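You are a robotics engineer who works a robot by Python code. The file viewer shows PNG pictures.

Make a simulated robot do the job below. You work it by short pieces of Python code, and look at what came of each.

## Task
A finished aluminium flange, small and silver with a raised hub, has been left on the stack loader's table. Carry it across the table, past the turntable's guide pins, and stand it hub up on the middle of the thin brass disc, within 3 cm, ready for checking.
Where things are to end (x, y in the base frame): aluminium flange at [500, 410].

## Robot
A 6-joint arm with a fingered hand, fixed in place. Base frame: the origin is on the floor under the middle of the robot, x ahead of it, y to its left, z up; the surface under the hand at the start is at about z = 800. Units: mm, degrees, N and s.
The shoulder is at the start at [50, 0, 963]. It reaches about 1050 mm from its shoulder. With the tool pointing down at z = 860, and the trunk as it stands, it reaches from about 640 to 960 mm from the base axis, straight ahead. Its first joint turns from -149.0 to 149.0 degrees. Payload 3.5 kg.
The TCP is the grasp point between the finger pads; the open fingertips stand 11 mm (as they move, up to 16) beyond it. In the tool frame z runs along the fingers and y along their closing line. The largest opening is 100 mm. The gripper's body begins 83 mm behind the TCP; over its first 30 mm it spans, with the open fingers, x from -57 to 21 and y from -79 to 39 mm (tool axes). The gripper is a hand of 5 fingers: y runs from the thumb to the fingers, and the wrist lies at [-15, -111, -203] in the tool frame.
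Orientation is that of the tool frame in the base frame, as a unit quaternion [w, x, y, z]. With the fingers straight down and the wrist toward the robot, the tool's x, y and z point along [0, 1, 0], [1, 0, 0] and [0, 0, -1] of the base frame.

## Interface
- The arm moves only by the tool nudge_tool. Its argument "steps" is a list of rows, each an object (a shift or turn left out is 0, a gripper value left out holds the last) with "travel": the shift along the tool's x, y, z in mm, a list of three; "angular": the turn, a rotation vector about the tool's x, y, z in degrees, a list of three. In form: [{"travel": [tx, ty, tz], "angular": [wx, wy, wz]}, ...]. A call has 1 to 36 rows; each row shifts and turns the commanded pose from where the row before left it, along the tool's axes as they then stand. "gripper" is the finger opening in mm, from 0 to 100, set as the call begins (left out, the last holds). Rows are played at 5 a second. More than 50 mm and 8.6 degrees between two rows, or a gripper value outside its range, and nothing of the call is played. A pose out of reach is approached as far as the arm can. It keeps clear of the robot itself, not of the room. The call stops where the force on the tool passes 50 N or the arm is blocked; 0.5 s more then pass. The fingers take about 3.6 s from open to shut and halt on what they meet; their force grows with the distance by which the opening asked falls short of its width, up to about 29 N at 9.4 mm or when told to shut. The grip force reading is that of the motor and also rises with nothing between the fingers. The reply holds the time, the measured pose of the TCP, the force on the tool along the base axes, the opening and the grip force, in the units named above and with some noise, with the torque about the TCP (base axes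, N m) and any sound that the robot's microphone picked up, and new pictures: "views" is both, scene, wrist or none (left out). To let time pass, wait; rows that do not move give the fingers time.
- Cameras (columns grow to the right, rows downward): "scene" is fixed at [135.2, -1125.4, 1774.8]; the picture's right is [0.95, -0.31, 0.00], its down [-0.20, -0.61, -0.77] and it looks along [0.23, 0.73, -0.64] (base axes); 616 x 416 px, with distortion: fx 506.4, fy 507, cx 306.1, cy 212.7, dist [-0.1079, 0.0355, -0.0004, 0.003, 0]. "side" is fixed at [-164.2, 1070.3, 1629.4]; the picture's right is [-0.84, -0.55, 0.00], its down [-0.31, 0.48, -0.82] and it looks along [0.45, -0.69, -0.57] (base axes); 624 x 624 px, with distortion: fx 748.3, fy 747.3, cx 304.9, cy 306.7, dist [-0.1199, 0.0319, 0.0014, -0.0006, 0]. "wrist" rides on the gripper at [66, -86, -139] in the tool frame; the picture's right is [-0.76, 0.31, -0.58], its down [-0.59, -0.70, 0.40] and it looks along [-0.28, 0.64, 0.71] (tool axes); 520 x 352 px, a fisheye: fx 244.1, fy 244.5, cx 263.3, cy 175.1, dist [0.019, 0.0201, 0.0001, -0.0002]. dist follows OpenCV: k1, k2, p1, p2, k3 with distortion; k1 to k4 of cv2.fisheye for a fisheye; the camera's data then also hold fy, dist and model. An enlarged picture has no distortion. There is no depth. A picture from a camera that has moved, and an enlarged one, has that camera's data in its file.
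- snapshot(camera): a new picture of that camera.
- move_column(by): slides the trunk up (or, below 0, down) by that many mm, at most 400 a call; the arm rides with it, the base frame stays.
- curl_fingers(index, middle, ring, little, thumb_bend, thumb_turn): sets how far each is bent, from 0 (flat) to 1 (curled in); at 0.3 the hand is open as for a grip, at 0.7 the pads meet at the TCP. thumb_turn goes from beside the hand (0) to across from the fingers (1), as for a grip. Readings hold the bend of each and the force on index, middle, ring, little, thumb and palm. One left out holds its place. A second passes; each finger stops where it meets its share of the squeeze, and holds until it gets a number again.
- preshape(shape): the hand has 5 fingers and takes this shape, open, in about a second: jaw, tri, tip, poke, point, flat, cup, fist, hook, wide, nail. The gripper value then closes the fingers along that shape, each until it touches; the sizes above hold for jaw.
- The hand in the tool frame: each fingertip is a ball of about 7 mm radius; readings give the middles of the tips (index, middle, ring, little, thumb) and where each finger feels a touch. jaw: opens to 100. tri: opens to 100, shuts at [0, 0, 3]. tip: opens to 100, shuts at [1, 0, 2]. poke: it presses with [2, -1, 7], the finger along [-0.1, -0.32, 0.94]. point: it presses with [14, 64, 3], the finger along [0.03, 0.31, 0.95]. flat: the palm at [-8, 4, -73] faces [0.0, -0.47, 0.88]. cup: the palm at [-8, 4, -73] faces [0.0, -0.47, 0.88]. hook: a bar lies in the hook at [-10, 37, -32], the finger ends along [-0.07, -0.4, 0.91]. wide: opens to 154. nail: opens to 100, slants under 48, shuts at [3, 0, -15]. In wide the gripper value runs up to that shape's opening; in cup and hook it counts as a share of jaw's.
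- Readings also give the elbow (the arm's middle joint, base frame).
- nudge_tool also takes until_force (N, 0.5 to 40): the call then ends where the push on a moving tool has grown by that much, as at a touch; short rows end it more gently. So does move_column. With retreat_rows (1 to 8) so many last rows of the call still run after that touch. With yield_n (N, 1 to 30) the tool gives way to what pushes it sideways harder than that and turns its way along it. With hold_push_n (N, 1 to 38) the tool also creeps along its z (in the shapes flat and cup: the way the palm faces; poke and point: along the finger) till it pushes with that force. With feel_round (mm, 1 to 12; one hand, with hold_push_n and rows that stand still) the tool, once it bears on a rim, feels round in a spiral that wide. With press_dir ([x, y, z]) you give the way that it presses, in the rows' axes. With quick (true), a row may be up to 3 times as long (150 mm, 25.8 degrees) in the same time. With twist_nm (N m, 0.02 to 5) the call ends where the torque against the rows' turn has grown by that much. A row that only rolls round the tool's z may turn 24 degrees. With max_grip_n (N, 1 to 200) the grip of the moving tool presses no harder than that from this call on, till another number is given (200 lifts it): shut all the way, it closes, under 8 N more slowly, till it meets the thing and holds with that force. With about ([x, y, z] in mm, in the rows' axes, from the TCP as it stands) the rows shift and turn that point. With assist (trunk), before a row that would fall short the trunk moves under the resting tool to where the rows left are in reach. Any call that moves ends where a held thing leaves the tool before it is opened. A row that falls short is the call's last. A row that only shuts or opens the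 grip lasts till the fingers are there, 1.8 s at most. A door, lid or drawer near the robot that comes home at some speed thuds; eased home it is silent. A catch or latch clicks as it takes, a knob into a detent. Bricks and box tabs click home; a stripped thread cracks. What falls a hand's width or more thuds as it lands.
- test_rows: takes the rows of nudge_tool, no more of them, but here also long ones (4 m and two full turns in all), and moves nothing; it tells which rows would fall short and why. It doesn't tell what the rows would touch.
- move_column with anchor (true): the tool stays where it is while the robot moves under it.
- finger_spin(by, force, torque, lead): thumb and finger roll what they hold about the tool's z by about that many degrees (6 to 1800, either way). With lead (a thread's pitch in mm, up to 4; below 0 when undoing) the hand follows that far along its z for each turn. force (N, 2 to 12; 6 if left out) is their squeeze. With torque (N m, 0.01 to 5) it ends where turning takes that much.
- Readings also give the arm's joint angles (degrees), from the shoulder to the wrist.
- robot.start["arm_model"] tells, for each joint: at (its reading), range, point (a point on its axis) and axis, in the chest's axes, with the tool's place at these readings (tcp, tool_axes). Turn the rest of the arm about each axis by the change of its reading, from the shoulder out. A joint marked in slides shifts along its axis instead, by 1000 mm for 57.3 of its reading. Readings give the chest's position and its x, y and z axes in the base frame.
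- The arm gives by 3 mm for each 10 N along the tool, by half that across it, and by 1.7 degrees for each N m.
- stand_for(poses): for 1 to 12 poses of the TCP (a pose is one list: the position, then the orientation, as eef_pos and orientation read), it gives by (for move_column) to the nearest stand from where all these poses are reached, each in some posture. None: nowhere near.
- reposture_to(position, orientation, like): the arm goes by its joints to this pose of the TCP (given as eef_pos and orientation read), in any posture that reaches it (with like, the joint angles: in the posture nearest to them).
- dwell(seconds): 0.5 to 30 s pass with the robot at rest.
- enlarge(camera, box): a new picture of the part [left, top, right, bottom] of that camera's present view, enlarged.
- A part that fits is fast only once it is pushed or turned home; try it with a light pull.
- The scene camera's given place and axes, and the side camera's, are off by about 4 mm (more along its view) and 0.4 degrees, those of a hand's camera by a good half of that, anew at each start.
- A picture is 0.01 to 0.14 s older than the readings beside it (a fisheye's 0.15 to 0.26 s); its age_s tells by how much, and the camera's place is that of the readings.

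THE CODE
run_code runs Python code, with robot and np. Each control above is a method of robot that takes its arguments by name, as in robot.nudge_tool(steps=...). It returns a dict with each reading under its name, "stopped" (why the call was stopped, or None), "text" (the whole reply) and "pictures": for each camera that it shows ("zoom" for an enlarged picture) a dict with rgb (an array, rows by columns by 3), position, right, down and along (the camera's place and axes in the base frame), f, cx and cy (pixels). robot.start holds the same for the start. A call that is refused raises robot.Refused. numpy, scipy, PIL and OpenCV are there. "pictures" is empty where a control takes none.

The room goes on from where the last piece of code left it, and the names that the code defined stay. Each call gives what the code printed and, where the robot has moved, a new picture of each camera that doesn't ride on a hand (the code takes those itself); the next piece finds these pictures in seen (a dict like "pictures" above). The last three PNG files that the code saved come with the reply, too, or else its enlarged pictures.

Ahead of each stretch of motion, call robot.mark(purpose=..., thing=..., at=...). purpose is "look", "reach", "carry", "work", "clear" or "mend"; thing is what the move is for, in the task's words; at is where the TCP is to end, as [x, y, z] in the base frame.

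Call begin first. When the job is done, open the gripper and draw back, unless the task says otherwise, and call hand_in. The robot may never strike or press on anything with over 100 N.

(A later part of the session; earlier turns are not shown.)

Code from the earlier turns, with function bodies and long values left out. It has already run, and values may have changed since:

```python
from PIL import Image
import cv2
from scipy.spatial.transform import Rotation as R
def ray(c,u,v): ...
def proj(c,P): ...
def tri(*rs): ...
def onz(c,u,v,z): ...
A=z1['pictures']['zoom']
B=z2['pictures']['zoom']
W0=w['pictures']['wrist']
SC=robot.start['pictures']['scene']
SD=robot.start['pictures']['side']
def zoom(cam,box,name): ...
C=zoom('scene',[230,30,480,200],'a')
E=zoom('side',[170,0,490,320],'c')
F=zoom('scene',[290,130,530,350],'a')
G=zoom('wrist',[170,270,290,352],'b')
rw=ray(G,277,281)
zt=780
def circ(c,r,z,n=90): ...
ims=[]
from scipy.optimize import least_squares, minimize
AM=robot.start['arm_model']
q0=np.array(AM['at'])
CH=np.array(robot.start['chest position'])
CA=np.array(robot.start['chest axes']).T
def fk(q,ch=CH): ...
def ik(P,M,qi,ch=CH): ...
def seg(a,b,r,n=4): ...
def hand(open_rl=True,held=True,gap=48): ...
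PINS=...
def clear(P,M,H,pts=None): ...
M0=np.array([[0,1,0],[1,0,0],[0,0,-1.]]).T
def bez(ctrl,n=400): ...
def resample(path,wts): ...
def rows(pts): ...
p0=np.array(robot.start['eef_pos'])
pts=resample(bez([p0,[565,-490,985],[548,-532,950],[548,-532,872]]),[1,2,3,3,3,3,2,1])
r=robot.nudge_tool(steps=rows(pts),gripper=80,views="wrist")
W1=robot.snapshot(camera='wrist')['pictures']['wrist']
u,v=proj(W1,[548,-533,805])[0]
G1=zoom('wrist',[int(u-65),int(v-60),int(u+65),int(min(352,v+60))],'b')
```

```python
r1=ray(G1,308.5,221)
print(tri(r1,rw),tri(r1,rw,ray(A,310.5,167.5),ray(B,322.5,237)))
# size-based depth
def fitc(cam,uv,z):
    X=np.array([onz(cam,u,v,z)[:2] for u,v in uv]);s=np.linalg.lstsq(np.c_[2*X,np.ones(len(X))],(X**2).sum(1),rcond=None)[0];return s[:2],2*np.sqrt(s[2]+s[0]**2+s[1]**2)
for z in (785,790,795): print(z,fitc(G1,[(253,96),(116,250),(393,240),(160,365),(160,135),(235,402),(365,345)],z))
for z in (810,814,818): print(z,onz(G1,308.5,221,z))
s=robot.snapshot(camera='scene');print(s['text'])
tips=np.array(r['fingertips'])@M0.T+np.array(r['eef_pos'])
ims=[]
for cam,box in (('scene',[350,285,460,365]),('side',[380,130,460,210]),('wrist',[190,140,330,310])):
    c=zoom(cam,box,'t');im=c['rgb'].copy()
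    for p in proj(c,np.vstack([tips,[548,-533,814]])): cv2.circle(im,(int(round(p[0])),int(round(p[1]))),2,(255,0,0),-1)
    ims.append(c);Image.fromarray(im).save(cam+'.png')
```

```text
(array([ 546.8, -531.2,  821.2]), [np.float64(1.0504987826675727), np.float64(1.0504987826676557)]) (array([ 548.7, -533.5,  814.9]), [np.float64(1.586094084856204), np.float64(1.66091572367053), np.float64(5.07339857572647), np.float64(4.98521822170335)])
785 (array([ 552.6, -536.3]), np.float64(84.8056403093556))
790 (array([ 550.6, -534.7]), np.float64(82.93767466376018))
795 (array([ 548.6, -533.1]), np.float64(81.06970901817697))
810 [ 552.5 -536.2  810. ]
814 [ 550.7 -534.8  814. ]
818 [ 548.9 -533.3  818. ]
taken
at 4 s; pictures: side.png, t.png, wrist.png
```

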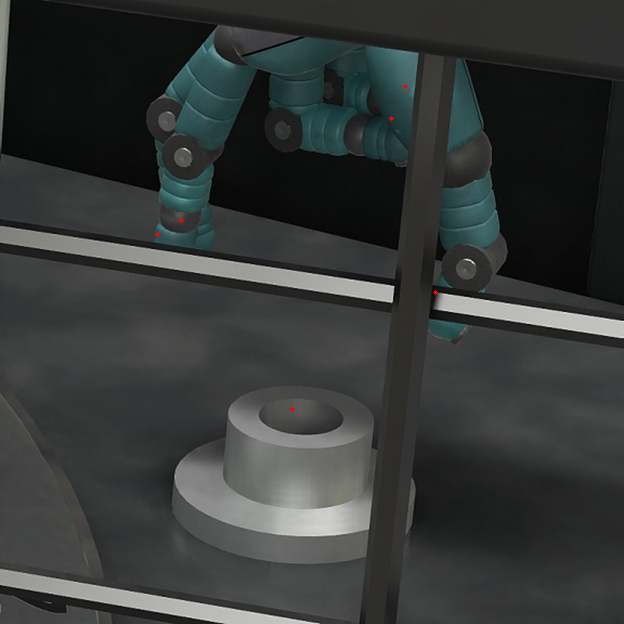

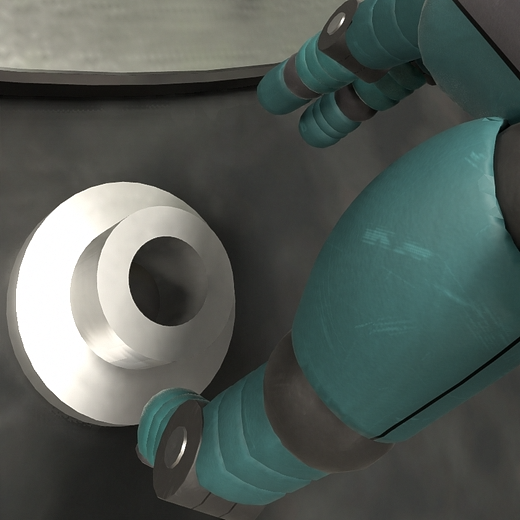

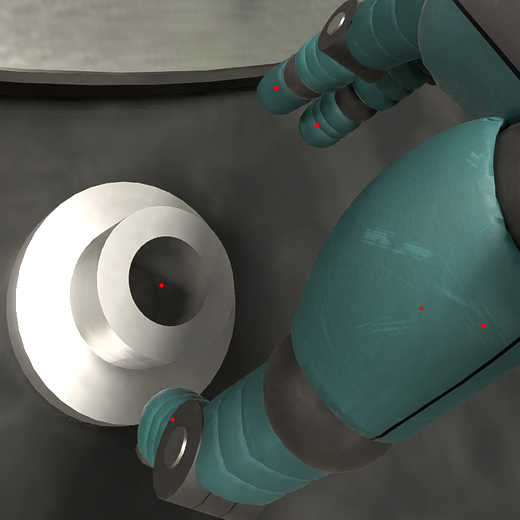

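```python
print(W1['position'],G1['position'],W0['position'])
print(robot.test_rows(steps=[{"travel":[0,0,0]}])['text'])
cur=np.array([548,-532,872.])
way=np.array([cur,[547,-532,813],[540,-532,950],[530,-525,1200],[545,-470,1285],[610,-330,1298],[665,-150,1298],[682,15,1298],[660,180,1290],[560,350,1200],[505,405,1000],[500,410,815]])
print(robot.test_rows(steps=rows(way))['text'])
q=q0
for p in way: q=ik(p,M0,q);print(p,q)
Image.open('scene.png').save('a.png')
```

```text
[ 462.5 -463.7 1012. ] [ 462.5 -463.7 1012. ] [ 514.2 -367.4 1129.3]
every row is in reach
fingertips at the last pose, as now bent (base frame): [[596.0, -523.0, 870.0], [597.0, -541.0, 868.0], [532.0, -556.0, 913.0], [533.0, -566.0, 920.0], [501.0, -532.0, 869.0]]
every row is in reach
fingertips at the last pose, as now bent (base frame): [[548.0, 419.0, 813.0], [549.0, 401.0, 811.0], [484.0, 386.0, 856.0], [485.0, 376.0, 863.0], [453.0, 410.0, 812.0]]
[ 548. -532.  872.] [ 54.8  99.5   0.   11.4  30.2 -77.8 -55.5]
[ 547. -532.  813.] [ 54.9  94.5   0.   10.9  30.9 -73.6 -58.2]
[ 540. -532.  950.] [ 55.3 105.9   0.   12.1  29.9 -83.7 -52.7]
[ 530. -525. 1200.] [ 55.7 123.9   0.   17.6  30.3 -99.5 -44. ]
[ 545. -470. 1285.] [  51.7  130.3    0.    18.9   29.1 -103.4  -38. ]
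[ 610. -330. 1298.] [  37.6  133.6    0.    17.2   22.  -101.8  -26.8]
[ 665. -150. 1298.] [ 18.2 135.4   0.   15.7  11.  -99.7 -12.8]
[ 682.   15. 1298.] [ -0.  136.    0.   15.4   0.  -99.    0. ]
[ 660.  180. 1290.] [-18.3 135.3   0.   15.2 -11.1 -99.5  13. ]
[ 560.  350. 1200.] [-40.1 130.2   0.   11.5 -23.1 -99.4  29.9]
[ 505.  405. 1000.] [-48.7 114.8   0.    5.3 -26.9 -88.5  43. ]
[500. 410. 815.] [-49.5  96.    0.    2.4 -28.7 -72.2  52.5]
at 4 s; pictures: scene, side, a.png
```

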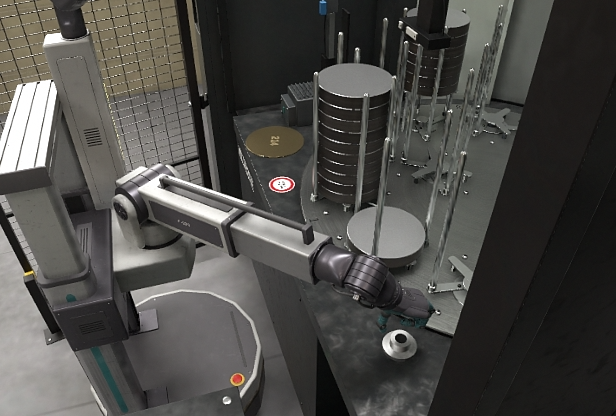

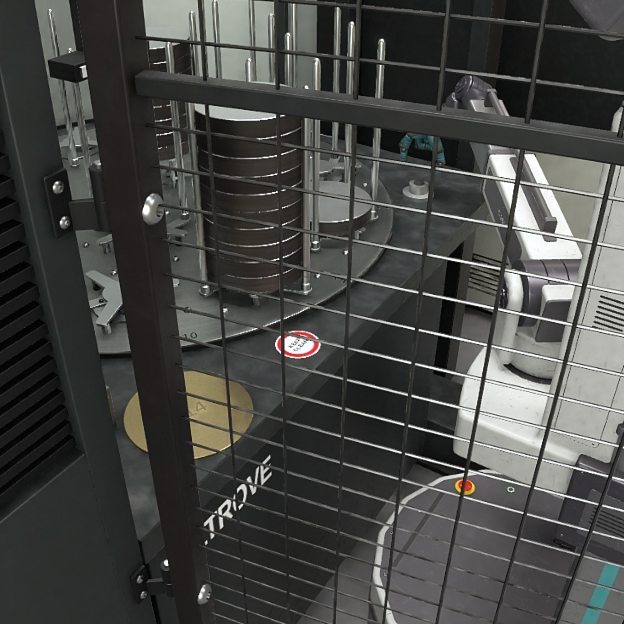

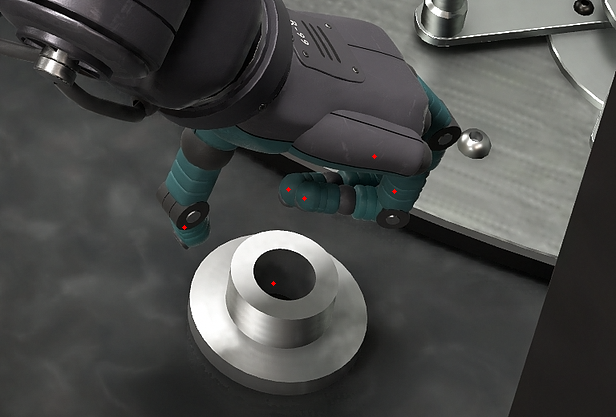

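```python
cmd=np.array([548.6,-532,872.])
tgt=np.array([547.3,-533,814.])
robot.mark(purpose="reach",thing="aluminium flange",at=[547,-532,814])
r=robot.nudge_tool(steps=rows(resample(np.array([cmd,tgt]),[2,3,3,2,1])));print(r['text']);cmd=tgt
if r['stopped'] is None and abs(r['contact_force'][2])<3:
    r=robot.nudge_tool(steps=[{"travel":[0,0,0]}],gripper=0,max_grip_n=20);print(r['text'])
zoom('side',[380,145,460,225],'a');zoom('wrist',[190,120,350,310],'b');zoom('scene',[350,300,460,380],'c');
```

```text
clock: 5.0
eef_pos: [547.2, -533.7, 813.6]
orientation: [0.0, 0.707, 0.707, 0.001]
contact_force: [0.0, -0.5, -0.5]
torque: [0.04, -0.07, 0.01]
finger_gap: 76.1
grip_force: 0.1
shape: tri
bend: [0.4, 0.38, 0.94, 0.95, 0.37, 0.98]
finger forces: [0.0, 0.1, 0.0, 0.0, 0.0, 0.0]
fingertips: [[9.3, 47.5, 2.2], [-9.1, 48.1, 4.3], [-23.7, -16.4, -40.9], [-34.7, -15.5, -47.8], [0.3, -47.9, 2.8]]
joint angles: [54.8, 94.6, 0.0, 11.1, 30.9, -73.6, -58.1]
elbow: [379.7, -466.7, 1008.7]
joints allow a turn about the tool's z of: [160.0, -20.0]
trunk travel left (down, up): [-458.0, 252.0]
chest position: [-0.2, -0.5, 963.0]
chest axes: [[1.0, 0.0, 0.001], [0.0, 1.0, 0.0006], [-0.001, -0.0006, 1.0]]
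clock: 7.5
eef_pos: [547.2, -533.7, 813.6]
orientation: [0.0, 0.708, 0.707, 0.002]
contact_force: [-0.3, 0.0, -0.3]
mean force: [0.16, -0.08, -0.05]
torque: [0.0, -0.03, -0.04]
finger_gap: 37.2
grip_force: 20.2
shape: tri
bend: [0.54, 0.55, 0.98, 1.0, 0.55, 1.0]
finger forces: [8.8, 10.1, 0.0, 0.0, 18.5, 0.0]
fingertips: [[8.5, 27.5, 4.0], [-8.7, 26.6, 3.8], [-22.9, -18.9, -47.4], [-31.8, -17.1, -56.9], [0.2, -28.2, 3.6]]
touch: [[8.0, 22.1, 4.2], [-6.3, 22.5, 3.8], -, -, [1.0, -22.4, 3.4]]
joint angles: [54.8, 94.6, 0.0, 11.1, 31.0, -73.6, -58.2]
elbow: [379.7, -466.7, 1008.7]
joints allow a turn about the tool's z of: [160.0, -20.0]
trunk travel left (down, up): [-458.0, 252.0]
chest position: [-0.2, -0.6, 963.0]
chest axes: [[1.0, 0.0, 0.0009], [0.0, 1.0, 0.0006], [-0.0009, -0.0006, 1.0]]
at 7 s; pictures: scene, side, a.png, b.png, c.png
```

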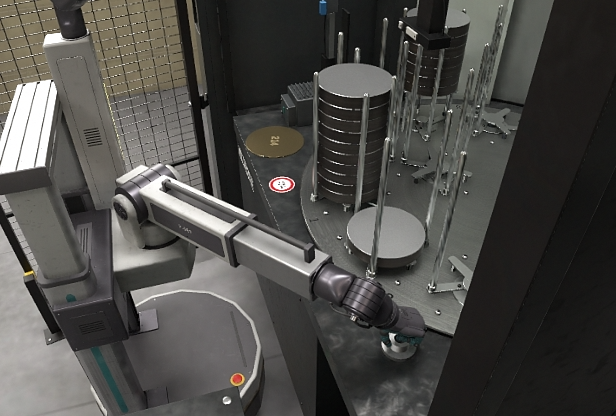

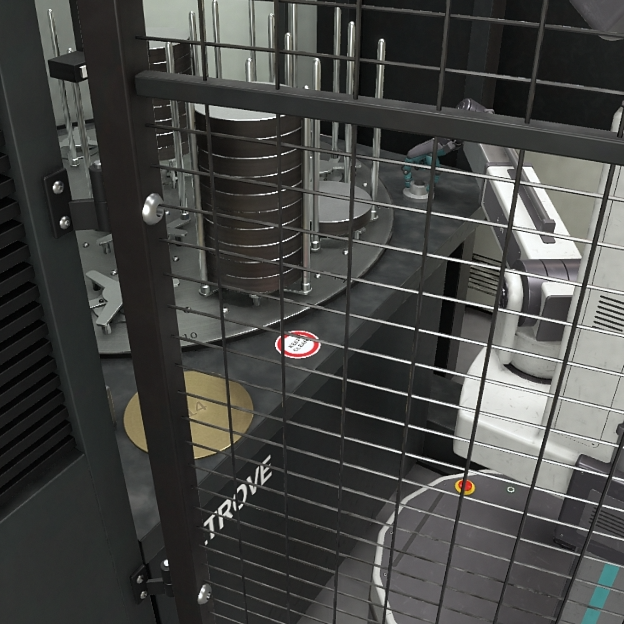

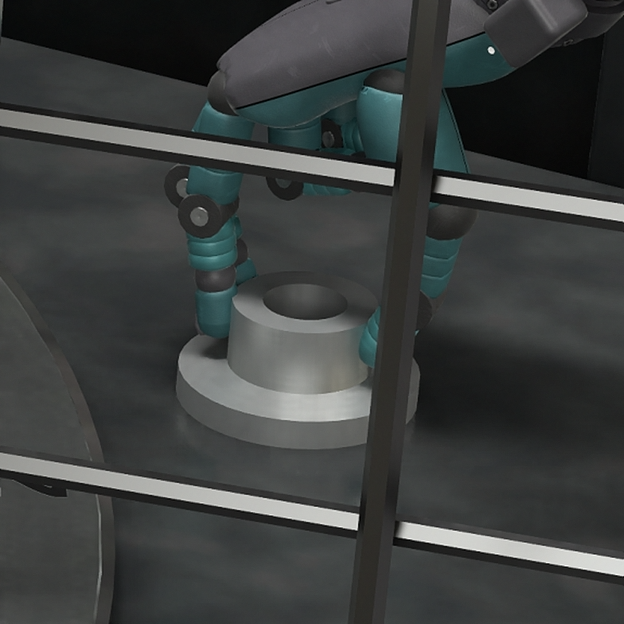

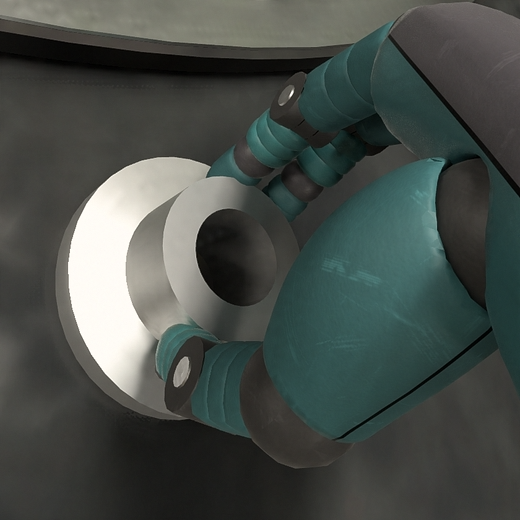

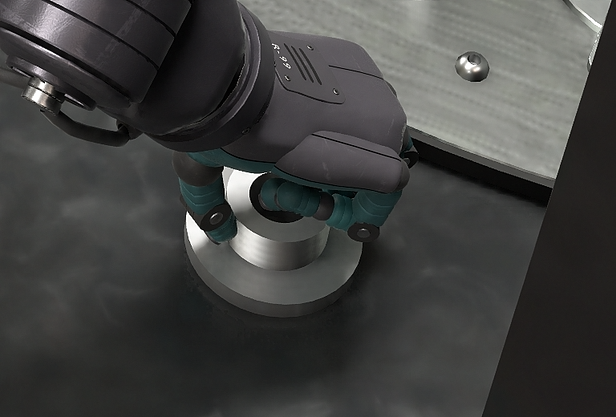

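```python
from scipy.interpolate import BSpline
def bsp(c,n=600):
    c=np.array(c,float);k=3;t=np.r_[[0]*k,np.linspace(0,1,len(c)-k+1),[1]*k];return BSpline(t,c,k)(np.linspace(0,1,n))
PINS+=[(880,335),(878,114)]
def clear(P,M,H,pts=None):
    X=H[:,:3]@M.T+P;r=H[:,3]
    if pts is not None:
        a=np.array(seg(pts[1],pts[3],80,16)+seg(pts[3],pts[5],55,3));X=np.vstack([X,a[:,:3]]);r=np.r_[r,a[:,3]]
    best=1e9
    for (x,y),rr,top in [(p,10,1230) for p in PINS]+[((645,33),108,1212),((940,190),110,2000),((645,550),75,900)]:
        dh=np.hypot(X[:,0]-x,X[:,1]-y)-rr;dz=X[:,2]-top
        d=np.where(dz>0,np.hypot(np.maximum(dh,0),dz),dh)-r
        best=min(best,d.min())
    return best
H=hand(False)
path=bsp([cmd,[547,-533,900],[530,-520,1080],[520,-490,1260],[560,-400,1305],[640,-230,1302],[690,-50,1302],[682,100,1302],[650,220,1302],[565,320,1275],[510,395,1120],[500,410,950],[500,410,838]])
L=np.r_[0,np.cumsum(np.linalg.norm(np.diff(path,axis=0),axis=1))];print(L[-1])
i=np.argmax(path[:,2]>1215)
pa=resample(path[:i+1],[10,25,40,48,48,48,48,48,45,35,15]);pb=resample(path[i:],[15,32]+[48]*27+[40,26,12])
q=q0;mc=1e9
for p in np.vstack([pa,pb]):
    q=ik(p,M0,q);c=clear(p,M0,H,fk(q)[2]);mc=min(mc,c);print(p,q[[0,1,3,5]],round(c))
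print(np.linalg.norm(np.diff(pa,axis=0),axis=1).max(),np.linalg.norm(np.diff(pb,axis=0),axis=1).max())
t=robot.test_rows(steps=rows(np.vstack([pa[[0,5]],pb])));print(t['text'])
if mc>35 and t['text'].startswith('every'):
    robot.mark(purpose="carry",thing="aluminium flange",at=[500,410,817])
    r=robot.nudge_tool(steps=rows(pa),views='wrist');print(r['text']);cmd=pa[-1]
    W2=r['pictures']['wrist'];Image.fromarray((255*(W2['rgb']/255.)**0.7).astype(np.uint8)).resize((1040,704),Image.LANCZOS).save('a.png')
```

```text
1759.3278070800995
[ 547.3 -533.   814. ] [ 54.9  94.6  11.  -73.7] 131
[ 547.2 -533.   823.9] [ 54.9  95.4  11.  -74.4] 131
[ 546.8 -532.7  848.6] [ 54.9  97.5  11.2 -76.2] 131
[ 545.3 -531.5  888.1] [ 55.  100.8  11.4 -79.1] 131
[ 542.6 -529.2  935.4] [ 55.  104.8  11.8 -82.5] 132
[ 539.2 -526.   982.6] [ 55.1 108.6  12.4 -85.9] 132
[ 535.4 -521.9 1029.8] [ 55.2 112.4  13.  -89.2] 132
[ 531.7 -516.9 1076.8] [ 55.2 116.   13.8 -92.4] 132
[ 528.4 -510.8 1123.7] [ 55.1 119.6  14.7 -95.4] 131
[ 526.3 -503.1 1167.5] [ 54.9 122.7  15.6 -98.1] 128
[ 526.  -494.6 1201. ] [  54.5  125.1   16.4 -100. ] 124
[ 526.4 -489.9 1215.1] [  54.2  126.1   16.7 -100.8] 119
[ 526.4 -489.9 1215.1] [  54.2  126.1   16.7 -100.8] 119
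[ 527.3 -484.5 1228.3] [  53.8  127.1   16.9 -101.4] 114
[ 531.5 -469.3 1254.3] [  52.7  129.    17.4 -102.7] 98
[ 544.5 -436.  1282.1] [  49.7  131.4   17.7 -103.7] 68
[ 562.3 -396.1 1295.3] [  45.8  133.    17.4 -103.7] 42
[ 581.3 -354.9 1300.7] [  41.4  134.    17.  -103.3] 39
[ 600.1 -313.3 1302.6] [  36.8  134.7   16.6 -102.7] 41
[ 618.1 -271.2 1302.8] [  32.1  135.2   16.3 -102. ] 50
[ 634.9 -228.6 1302.5] [  27.3  135.5   16.  -101.3] 70
[ 649.9 -185.5 1302.2] [  22.3  135.8   15.8 -100.6] 49
[ 662.9 -141.6 1302.1] [  17.4  135.9   15.7 -100. ] 44
[ 673.3  -97.1 1302. ] [ 12.4 136.   15.7 -99.5] 41
[ 680.7  -52.  1302. ] [  7.4 136.   15.6 -99.2] 40
[ 684.2   -6.4 1302. ] [  2.3 136.   15.6 -99. ] 43
[ 683.7   39.4 1302. ] [ -2.7 136.   15.6 -99.1] 58
[ 679.4   84.9 1302. ] [ -7.7 136.1  15.6 -99.3] 43
[ 671.7  130.  1301.9] [-12.7 136.   15.6 -99.6] 40
[ 659.6  174.  1300.9] [ -17.7  136.    15.6 -100.1] 39
[ 641.6  215.9 1297.6] [ -22.7  135.9   15.3 -100.8] 47
[ 617.8  254.2 1290.3] [ -27.7  135.8   14.8 -101.6] 43
[ 591.8  288.7 1275.5] [ -32.5  135.3   14.  -102.2] 56
[ 567.8  318.5 1250.8] [ -36.8  134.1   12.9 -102.1] 83
[ 548.8  342.9 1217.3] [ -40.3  132.    11.6 -101.2] 101
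[ 534.2  362.2 1178.5] [-43.  129.4  10.2 -99.6] 117
[ 523.2  377.2 1136.7] [-45.1 126.3   8.9 -97.5] 133
[ 515.   388.6 1093.2] [-46.6 122.9   7.6 -95. ] 145
[ 509.1  396.8 1048.6] [-47.7 119.2   6.4 -92.1] 150
[ 505.1  402.6 1003.4] [-48.5 115.2   5.3 -88.8] 117
[502.4 406.5 958. ] [-49.  110.9   4.3 -85.1] 93
[500.8 408.8 912.3] [-49.3 106.3   3.5 -81.2] 87
[500.2 409.7 874.2] [-49.4 102.4   3.  -77.8] 83
[500.  410.  849.4] [-49.4  99.7   2.7 -75.5] 83
[500. 410. 838.] [-49.5  98.5   2.6 -74.4] 83
47.451396626459776 45.73487378243835
every row is in reach
fingertips at the last pose, as now bent (base frame): [[527.0, 418.0, 834.0], [526.0, 401.0, 834.0], [481.0, 387.0, 886.0], [483.0, 378.0, 895.0], [472.0, 410.0, 835.0]]
clock: 10.7
eef_pos: [524.8, -492.6, 1215.0]
orientation: [0.0, 0.708, 0.707, 0.002]
contact_force: [-0.7, -0.8, -1.5]
torque: [-0.01, 0.02, -0.05]
finger_gap: 37.6
grip_force: 20.4
shape: tri
bend: [0.55, 0.55, 1.0, 1.0, 0.55, 1.0]
finger forces: [9.3, 9.9, 0.0, 0.0, 18.8, 0.0]
fingertips: [[8.5, 27.5, 4.0], [-8.7, 26.6, 3.8], [-22.7, -18.2, -55.9], [-32.1, -17.4, -63.0], [0.2, -28.2, 3.6]]
touch: [[7.2, 22.4, 3.7], [-7.3, 22.3, 4.1], -, -, [1.9, -24.4, 2.8]]
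joint angles: [54.2, 126.1, 0.0, 16.8, 29.8, -100.7, -41.8]
elbow: [368.5, -441.7, 1356.9]
joints allow a turn about the tool's z of: [120.0, -10.0]
trunk travel left (down, up): [-458.0, 252.0]
chest position: [-0.2, -0.5, 963.0]
chest axes: [[1.0, 0.0, 0.0009], [0.0, 1.0, 0.0006], [-0.0009, -0.0006, 1.0]]
at 11 s; pictures: scene, side, a.png
```

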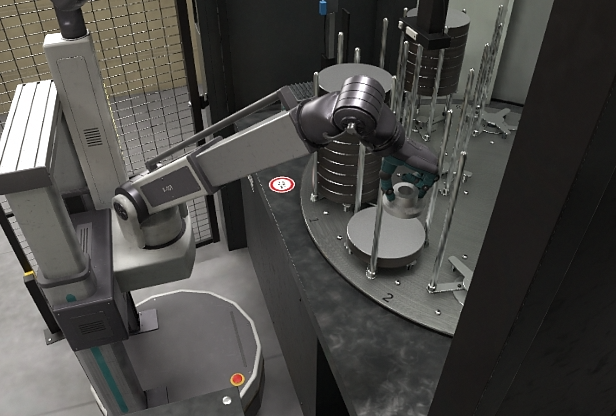

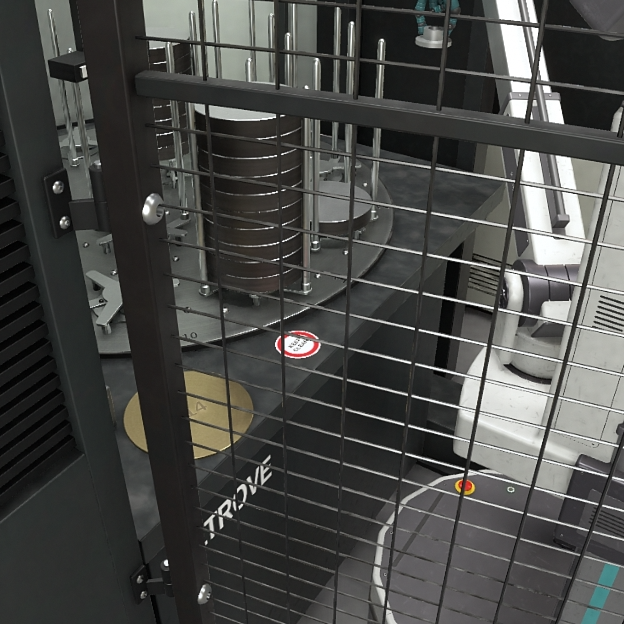

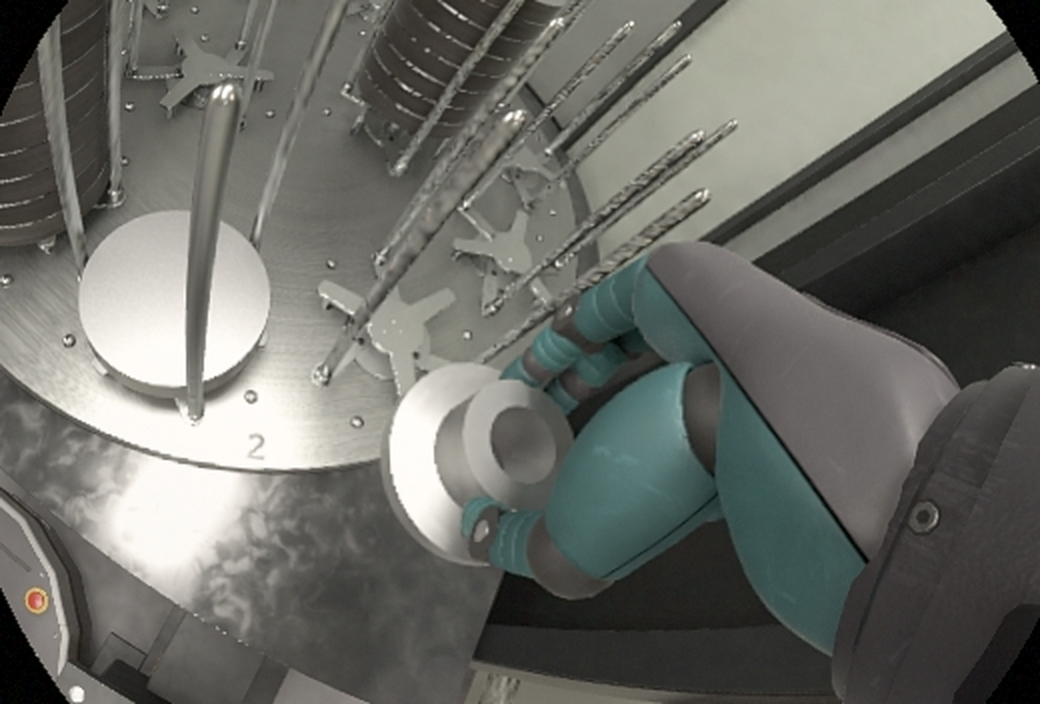

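```python
a=tri(ray(W2,113.5,42),ray(F,262,18));b=tri(ray(W2,261,56),ray(F,405,42));print(a,b)
print(tri(ray(W2,113.5,42),ray(E,411,82)),tri(ray(W2,261,56),ray(E,353,49)))
if max(a[0][2],b[0][2])<1238:
    robot.mark(purpose="carry",thing="aluminium flange",at=[500,410,817])
    r=robot.nudge_tool(steps=rows(pb),views='wrist');print(r['text']);cmd=pb[-1]
    W3=robot.snapshot(camera='wrist')['pictures']['wrist'];Image.fromarray(W3['rgb']).resize((1040,704),Image.LANCZOS).save('a.png')
    zoom('scene',[230,100,330,170],'b');zoom('side',[110,320,290,500],'c')
```

```text
(array([ 574.5, -316.9, 1217.5]), [np.float64(1.6004706237606803), np.float64(1.6004706237609203)]) (array([ 693.6, -417.4, 1224.6]), [np.float64(1.739279962150578), np.float64(1.7392799621505166)])
(array([ 565. , -323. , 1222.7]), [np.float64(4.540853864261452), np.float64(4.540853864261704)]) (array([ 690.8, -416.9, 1222.3]), [np.float64(5.0003884342529386), np.float64(5.000388434252748)])
clock: 18.2
eef_pos: [499.5, 409.0, 840.0]
orientation: [0.0, 0.708, 0.707, 0.001]
contact_force: [-0.6, -0.2, -2.0]
torque: [0.02, -0.01, 0.0]
finger_gap: 37.1
grip_force: 19.9
shape: tri
bend: [0.55, 0.55, 1.0, 1.0, 0.55, 1.0]
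finger forces: [8.7, 9.7, 0.1, 0.0, 18.0, 0.0]
fingertips: [[7.6, 26.2, 3.3], [-8.7, 26.6, 3.8], [-22.7, -18.2, -55.9], [-32.1, -17.4, -63.0], [0.1, -28.6, 3.1]]
touch: [[7.5, 21.1, 3.7], [-7.4, 21.8, 4.5], -, -, [0.3, -23.9, 3.6]]
joint angles: [-49.1, 98.7, 0.0, 2.6, -28.2, -74.4, 50.9]
elbow: [325.0, 317.8, 1029.2]
joints allow a turn about the tool's z of: [70.0, -100.0]
trunk travel left (down, up): [-458.0, 252.0]
chest position: [-0.4, 1.3, 962.9]
chest axes: [[1.0, 0.0, 0.0009], [0.0, 1.0, -0.0016], [-0.0009, 0.0016, 1.0]]
at 18 s; pictures: scene, side, a.png, b.png, c.png
```

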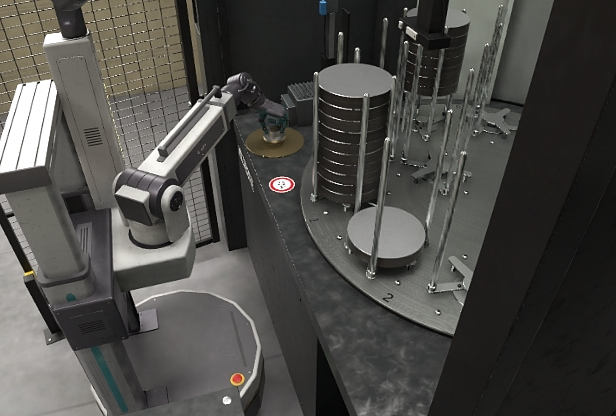

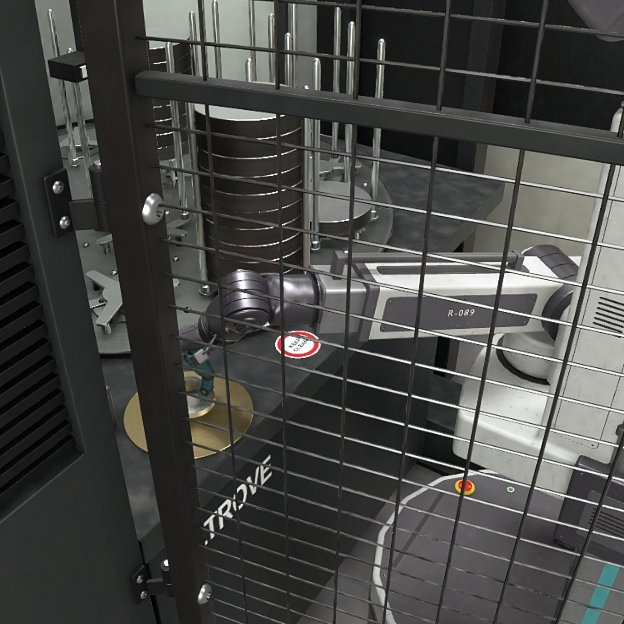

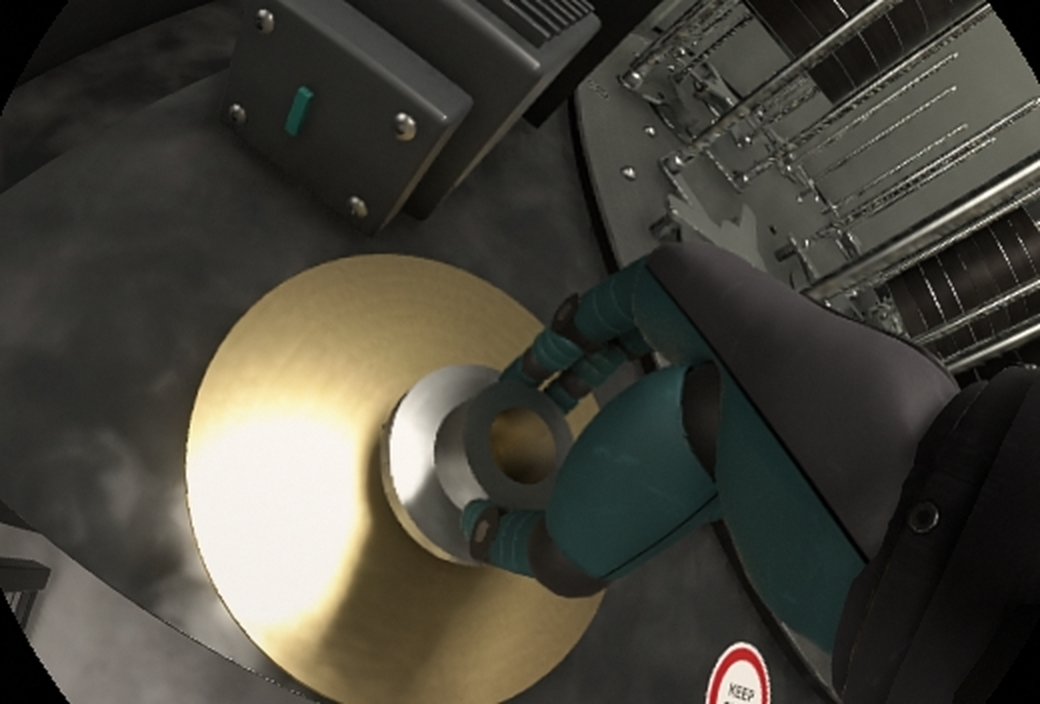

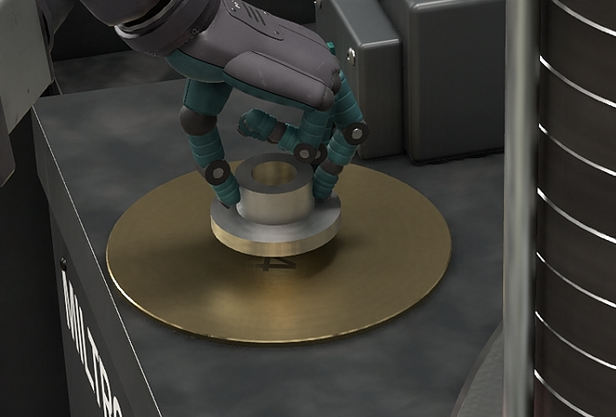

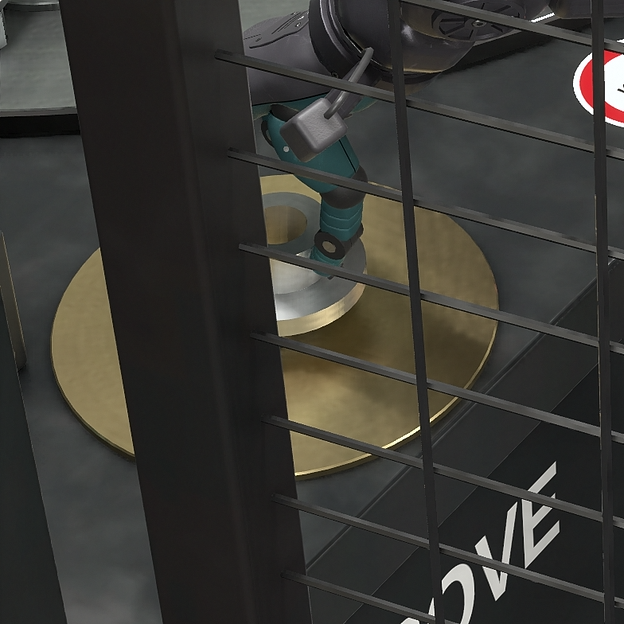

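```python
uv=np.array([(385,254),(186,460),(230,330),(300,273),(480,280),(540,322),(215,590),(290,678),(540,678),(600,600)])/2
for z in (785,790,795): print(z,fitc(W3,uv,z))
cc,_=fitc(W3,uv,790)
if np.linalg.norm(cc-[500,410])<8:
    robot.mark(purpose="carry",thing="aluminium flange",at=[500,410,817])
    r=robot.nudge_tool(steps=[{"travel":[0,0,d]} for d in (5,5,4,3,2,2,1.5,1.5,1.5,1.5,1.5)],until_force=3);print(r['text'])
    zoom('scene',[245,110,305,160],'b');zoom('wrist',[160,140,330,310],'c')
```

```text
785 (array([502.8, 413. ]), np.float64(219.839729660886))
790 (array([500.5, 414.6]), np.float64(214.1591164913496))
795 (array([498.2, 416.2]), np.float64(208.47850332181662))
clock: 20.2
eef_pos: [499.5, 409.2, 818.8]
orientation: [0.002, 0.708, 0.707, 0.0]
contact_force: [1.5, 0.2, -1.0]
torque: [-0.02, 0.0, -0.02]
finger_gap: 37.3
grip_force: 19.7
shape: tri
bend: [0.55, 0.55, 1.0, 1.0, 0.55, 1.0]
finger forces: [8.9, 9.9, 0.0, 0.0, 18.2, 0.1]
fingertips: [[7.6, 26.2, 3.3], [-8.7, 26.6, 3.8], [-22.7, -18.2, -55.9], [-32.1, -17.4, -63.0], [0.1, -28.6, 3.1]]
touch: [[8.0, 22.4, 3.8], [-6.4, 22.1, 4.1], -, -, [0.3, -23.4, 2.7]]
joint angles: [-49.2, 96.5, 0.0, 2.4, -28.5, -72.5, 52.1]
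elbow: [324.0, 315.0, 1008.7]
joints allow a turn about the tool's z of: [70.0, -100.0]
trunk travel left (down, up): [-458.0, 252.0]
chest position: [-0.5, 1.3, 962.9]
chest axes: [[1.0, 0.0, 0.001], [0.0, 1.0, -0.0016], [-0.001, 0.0016, 1.0]]
stopped in row 7: the force on the tool changed by as much as was asked; the commanded pose now lies on the row's line, as far along as the tool got
at 20 s; pictures: scene, side, b.png, c.png
```

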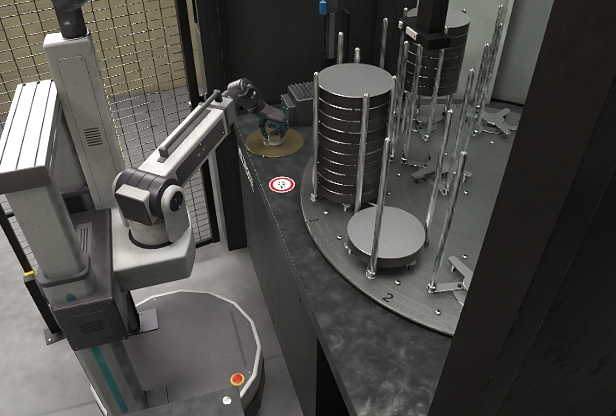

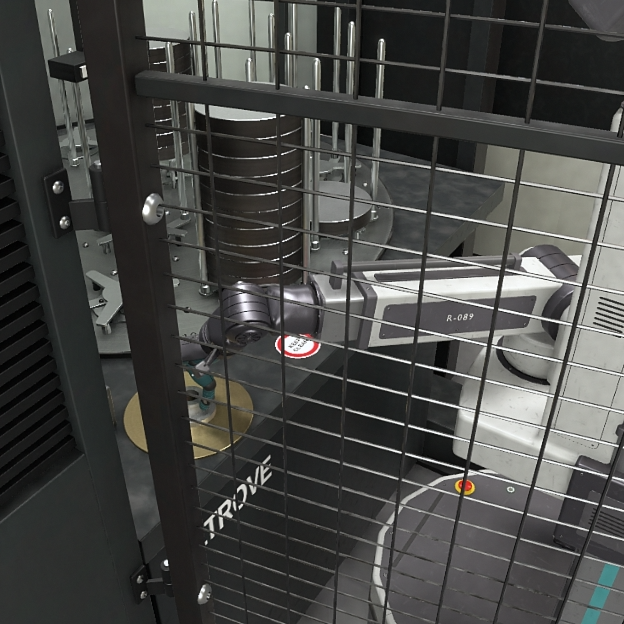

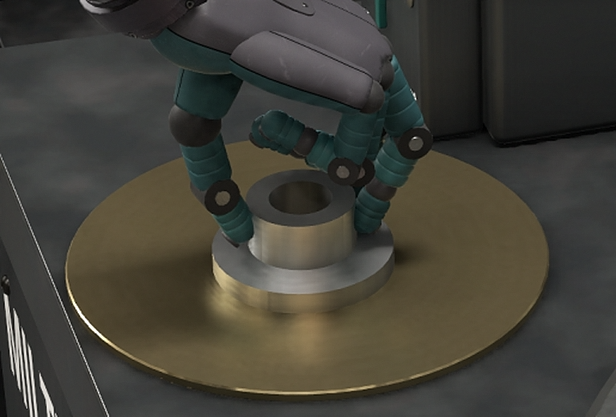

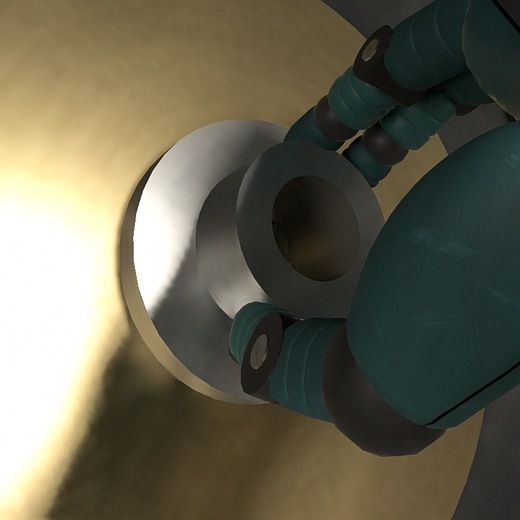

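```python
cur=np.array(r['eef_pos']);end=np.array([485,405,965.])
robot.mark(purpose="clear",thing="aluminium flange",at=end.tolist())
r=robot.nudge_tool(steps=[{"travel":[0,0,0]}],gripper=72);print(r['finger_gap'],r['finger forces'],r['stopped'])
if r['finger_gap']>60:
    pts=resample(bez([cur,cur+[0,0,90],end]),[10,22,32,36,30,16])
    r=robot.nudge_tool(steps=rows(pts),gripper=100);print(r['text'])
Z1=zoom('scene',[240,110,310,165],'a');Z2=zoom('side',[110,320,290,500],'b')
W4=robot.snapshot(camera='wrist')['pictures']['wrist'];Image.fromarray(W4['rgb']).resize((1040,704),Image.LANCZOS).save('c.png')
```

```text
71.8 [0.0, 0.0, 0.1, 0.2, 0.0, 0.0] None
clock: 23.6
eef_pos: [485.7, 404.0, 964.9]
orientation: [0.001, 0.708, 0.707, 0.001]
contact_force: [-0.2, 0.7, 0.1]
torque: [0.0, -0.02, 0.02]
finger_gap: 99.5
grip_force: 0.0
shape: tri
bend: [0.3, 0.3, 0.94, 0.96, 0.28, 0.98]
finger forces: [0.0, 0.1, 0.0, 0.0, 0.0, 0.0]
fingertips: [[9.2, 55.4, -0.1], [-9.2, 56.8, 3.6], [-23.0, -16.7, -40.5], [-32.7, -15.5, -49.0], [-0.1, -57.9, 3.0]]
joint angles: [-49.9, 112.1, 0.0, 3.8, -27.5, -86.6, 45.3]
elbow: [317.8, 318.5, 1132.9]
joints allow a turn about the tool's z of: [50.0, -90.0]
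trunk travel left (down, up): [-458.0, 252.0]
chest position: [-0.6, 1.2, 962.9]
chest axes: [[1.0, 0.0, 0.0011], [0.0, 1.0, -0.0015], [-0.0011, 0.0015, 1.0]]
at 24 s; pictures: scene, side, a.png, b.png, c.png
```

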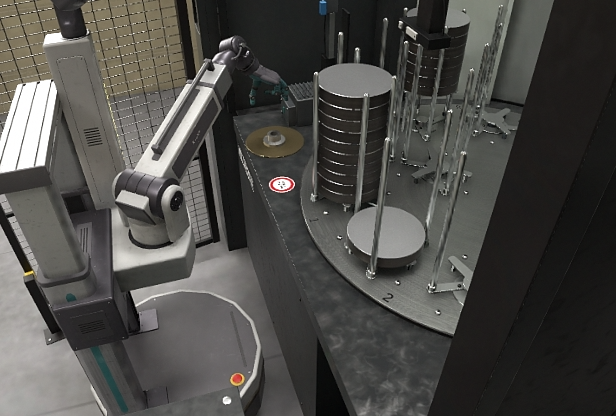

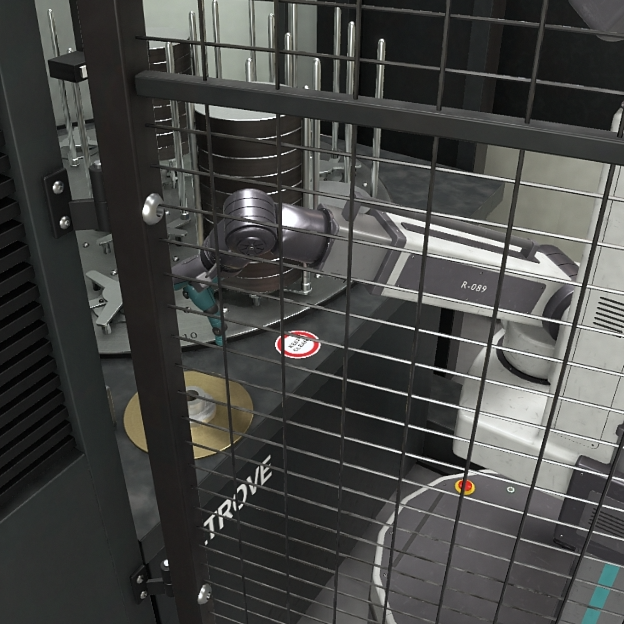

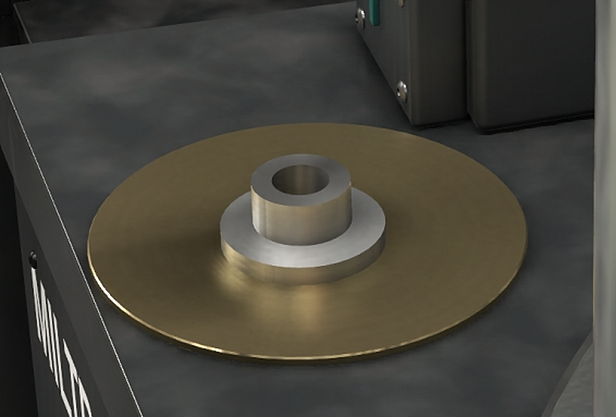

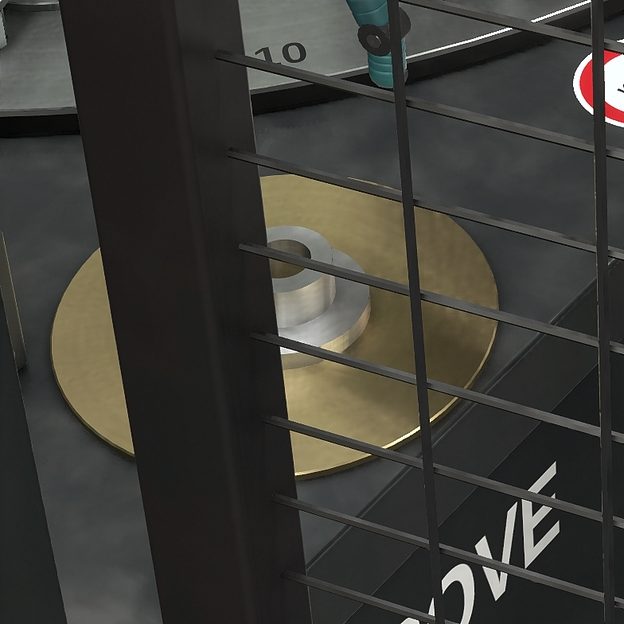

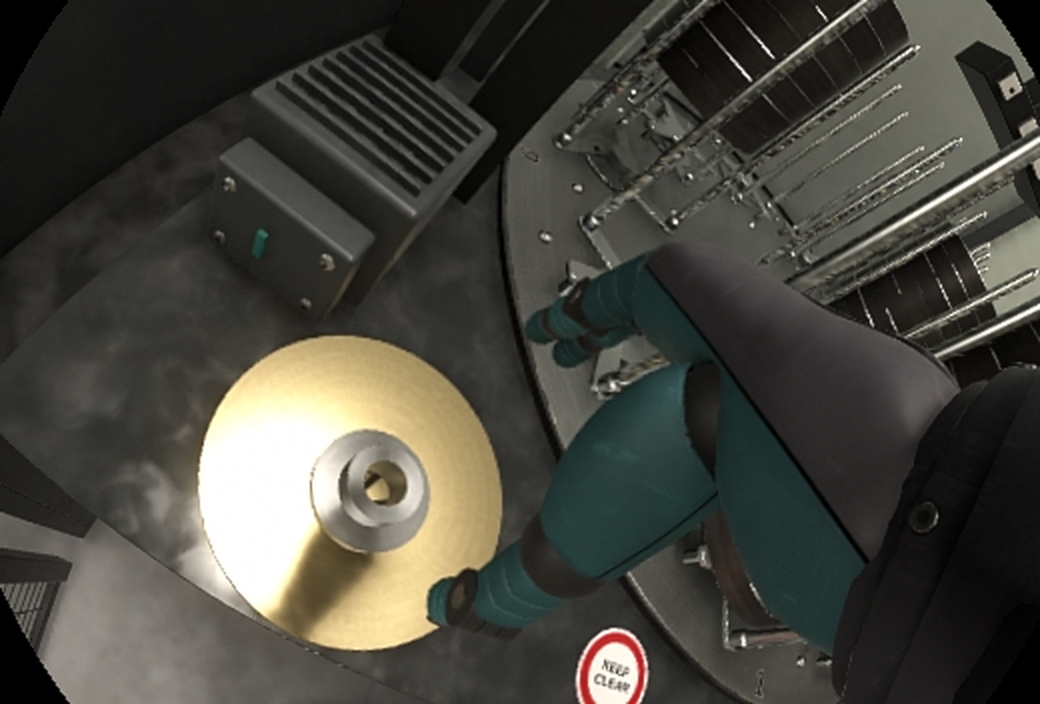

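```python
print('flange',onz(W4,384/2,482/2,824),'disc',fitc(W4,np.array([(340,335),(198,485),(502,500),(360,650),(240,378),(450,382),(245,598)])/2,790))
print('flange',onz(Z1,300,179,822),'disc',fitc(Z1,[(88,243),(527,228),(305,123),(305,357),(160,153),(470,312)],788))
```

```text
flange [497.1 410.4 824. ] disc (array([500.6, 413.6]), np.float64(216.72718933067557))
flange [507.1 409.4 822. ] disc (array([510.2, 414. ]), np.float64(212.89218134566084))
at 24 s; pictures: none, as the robot has not moved
```

Request:
hand_in()

```text
Handed in.
```

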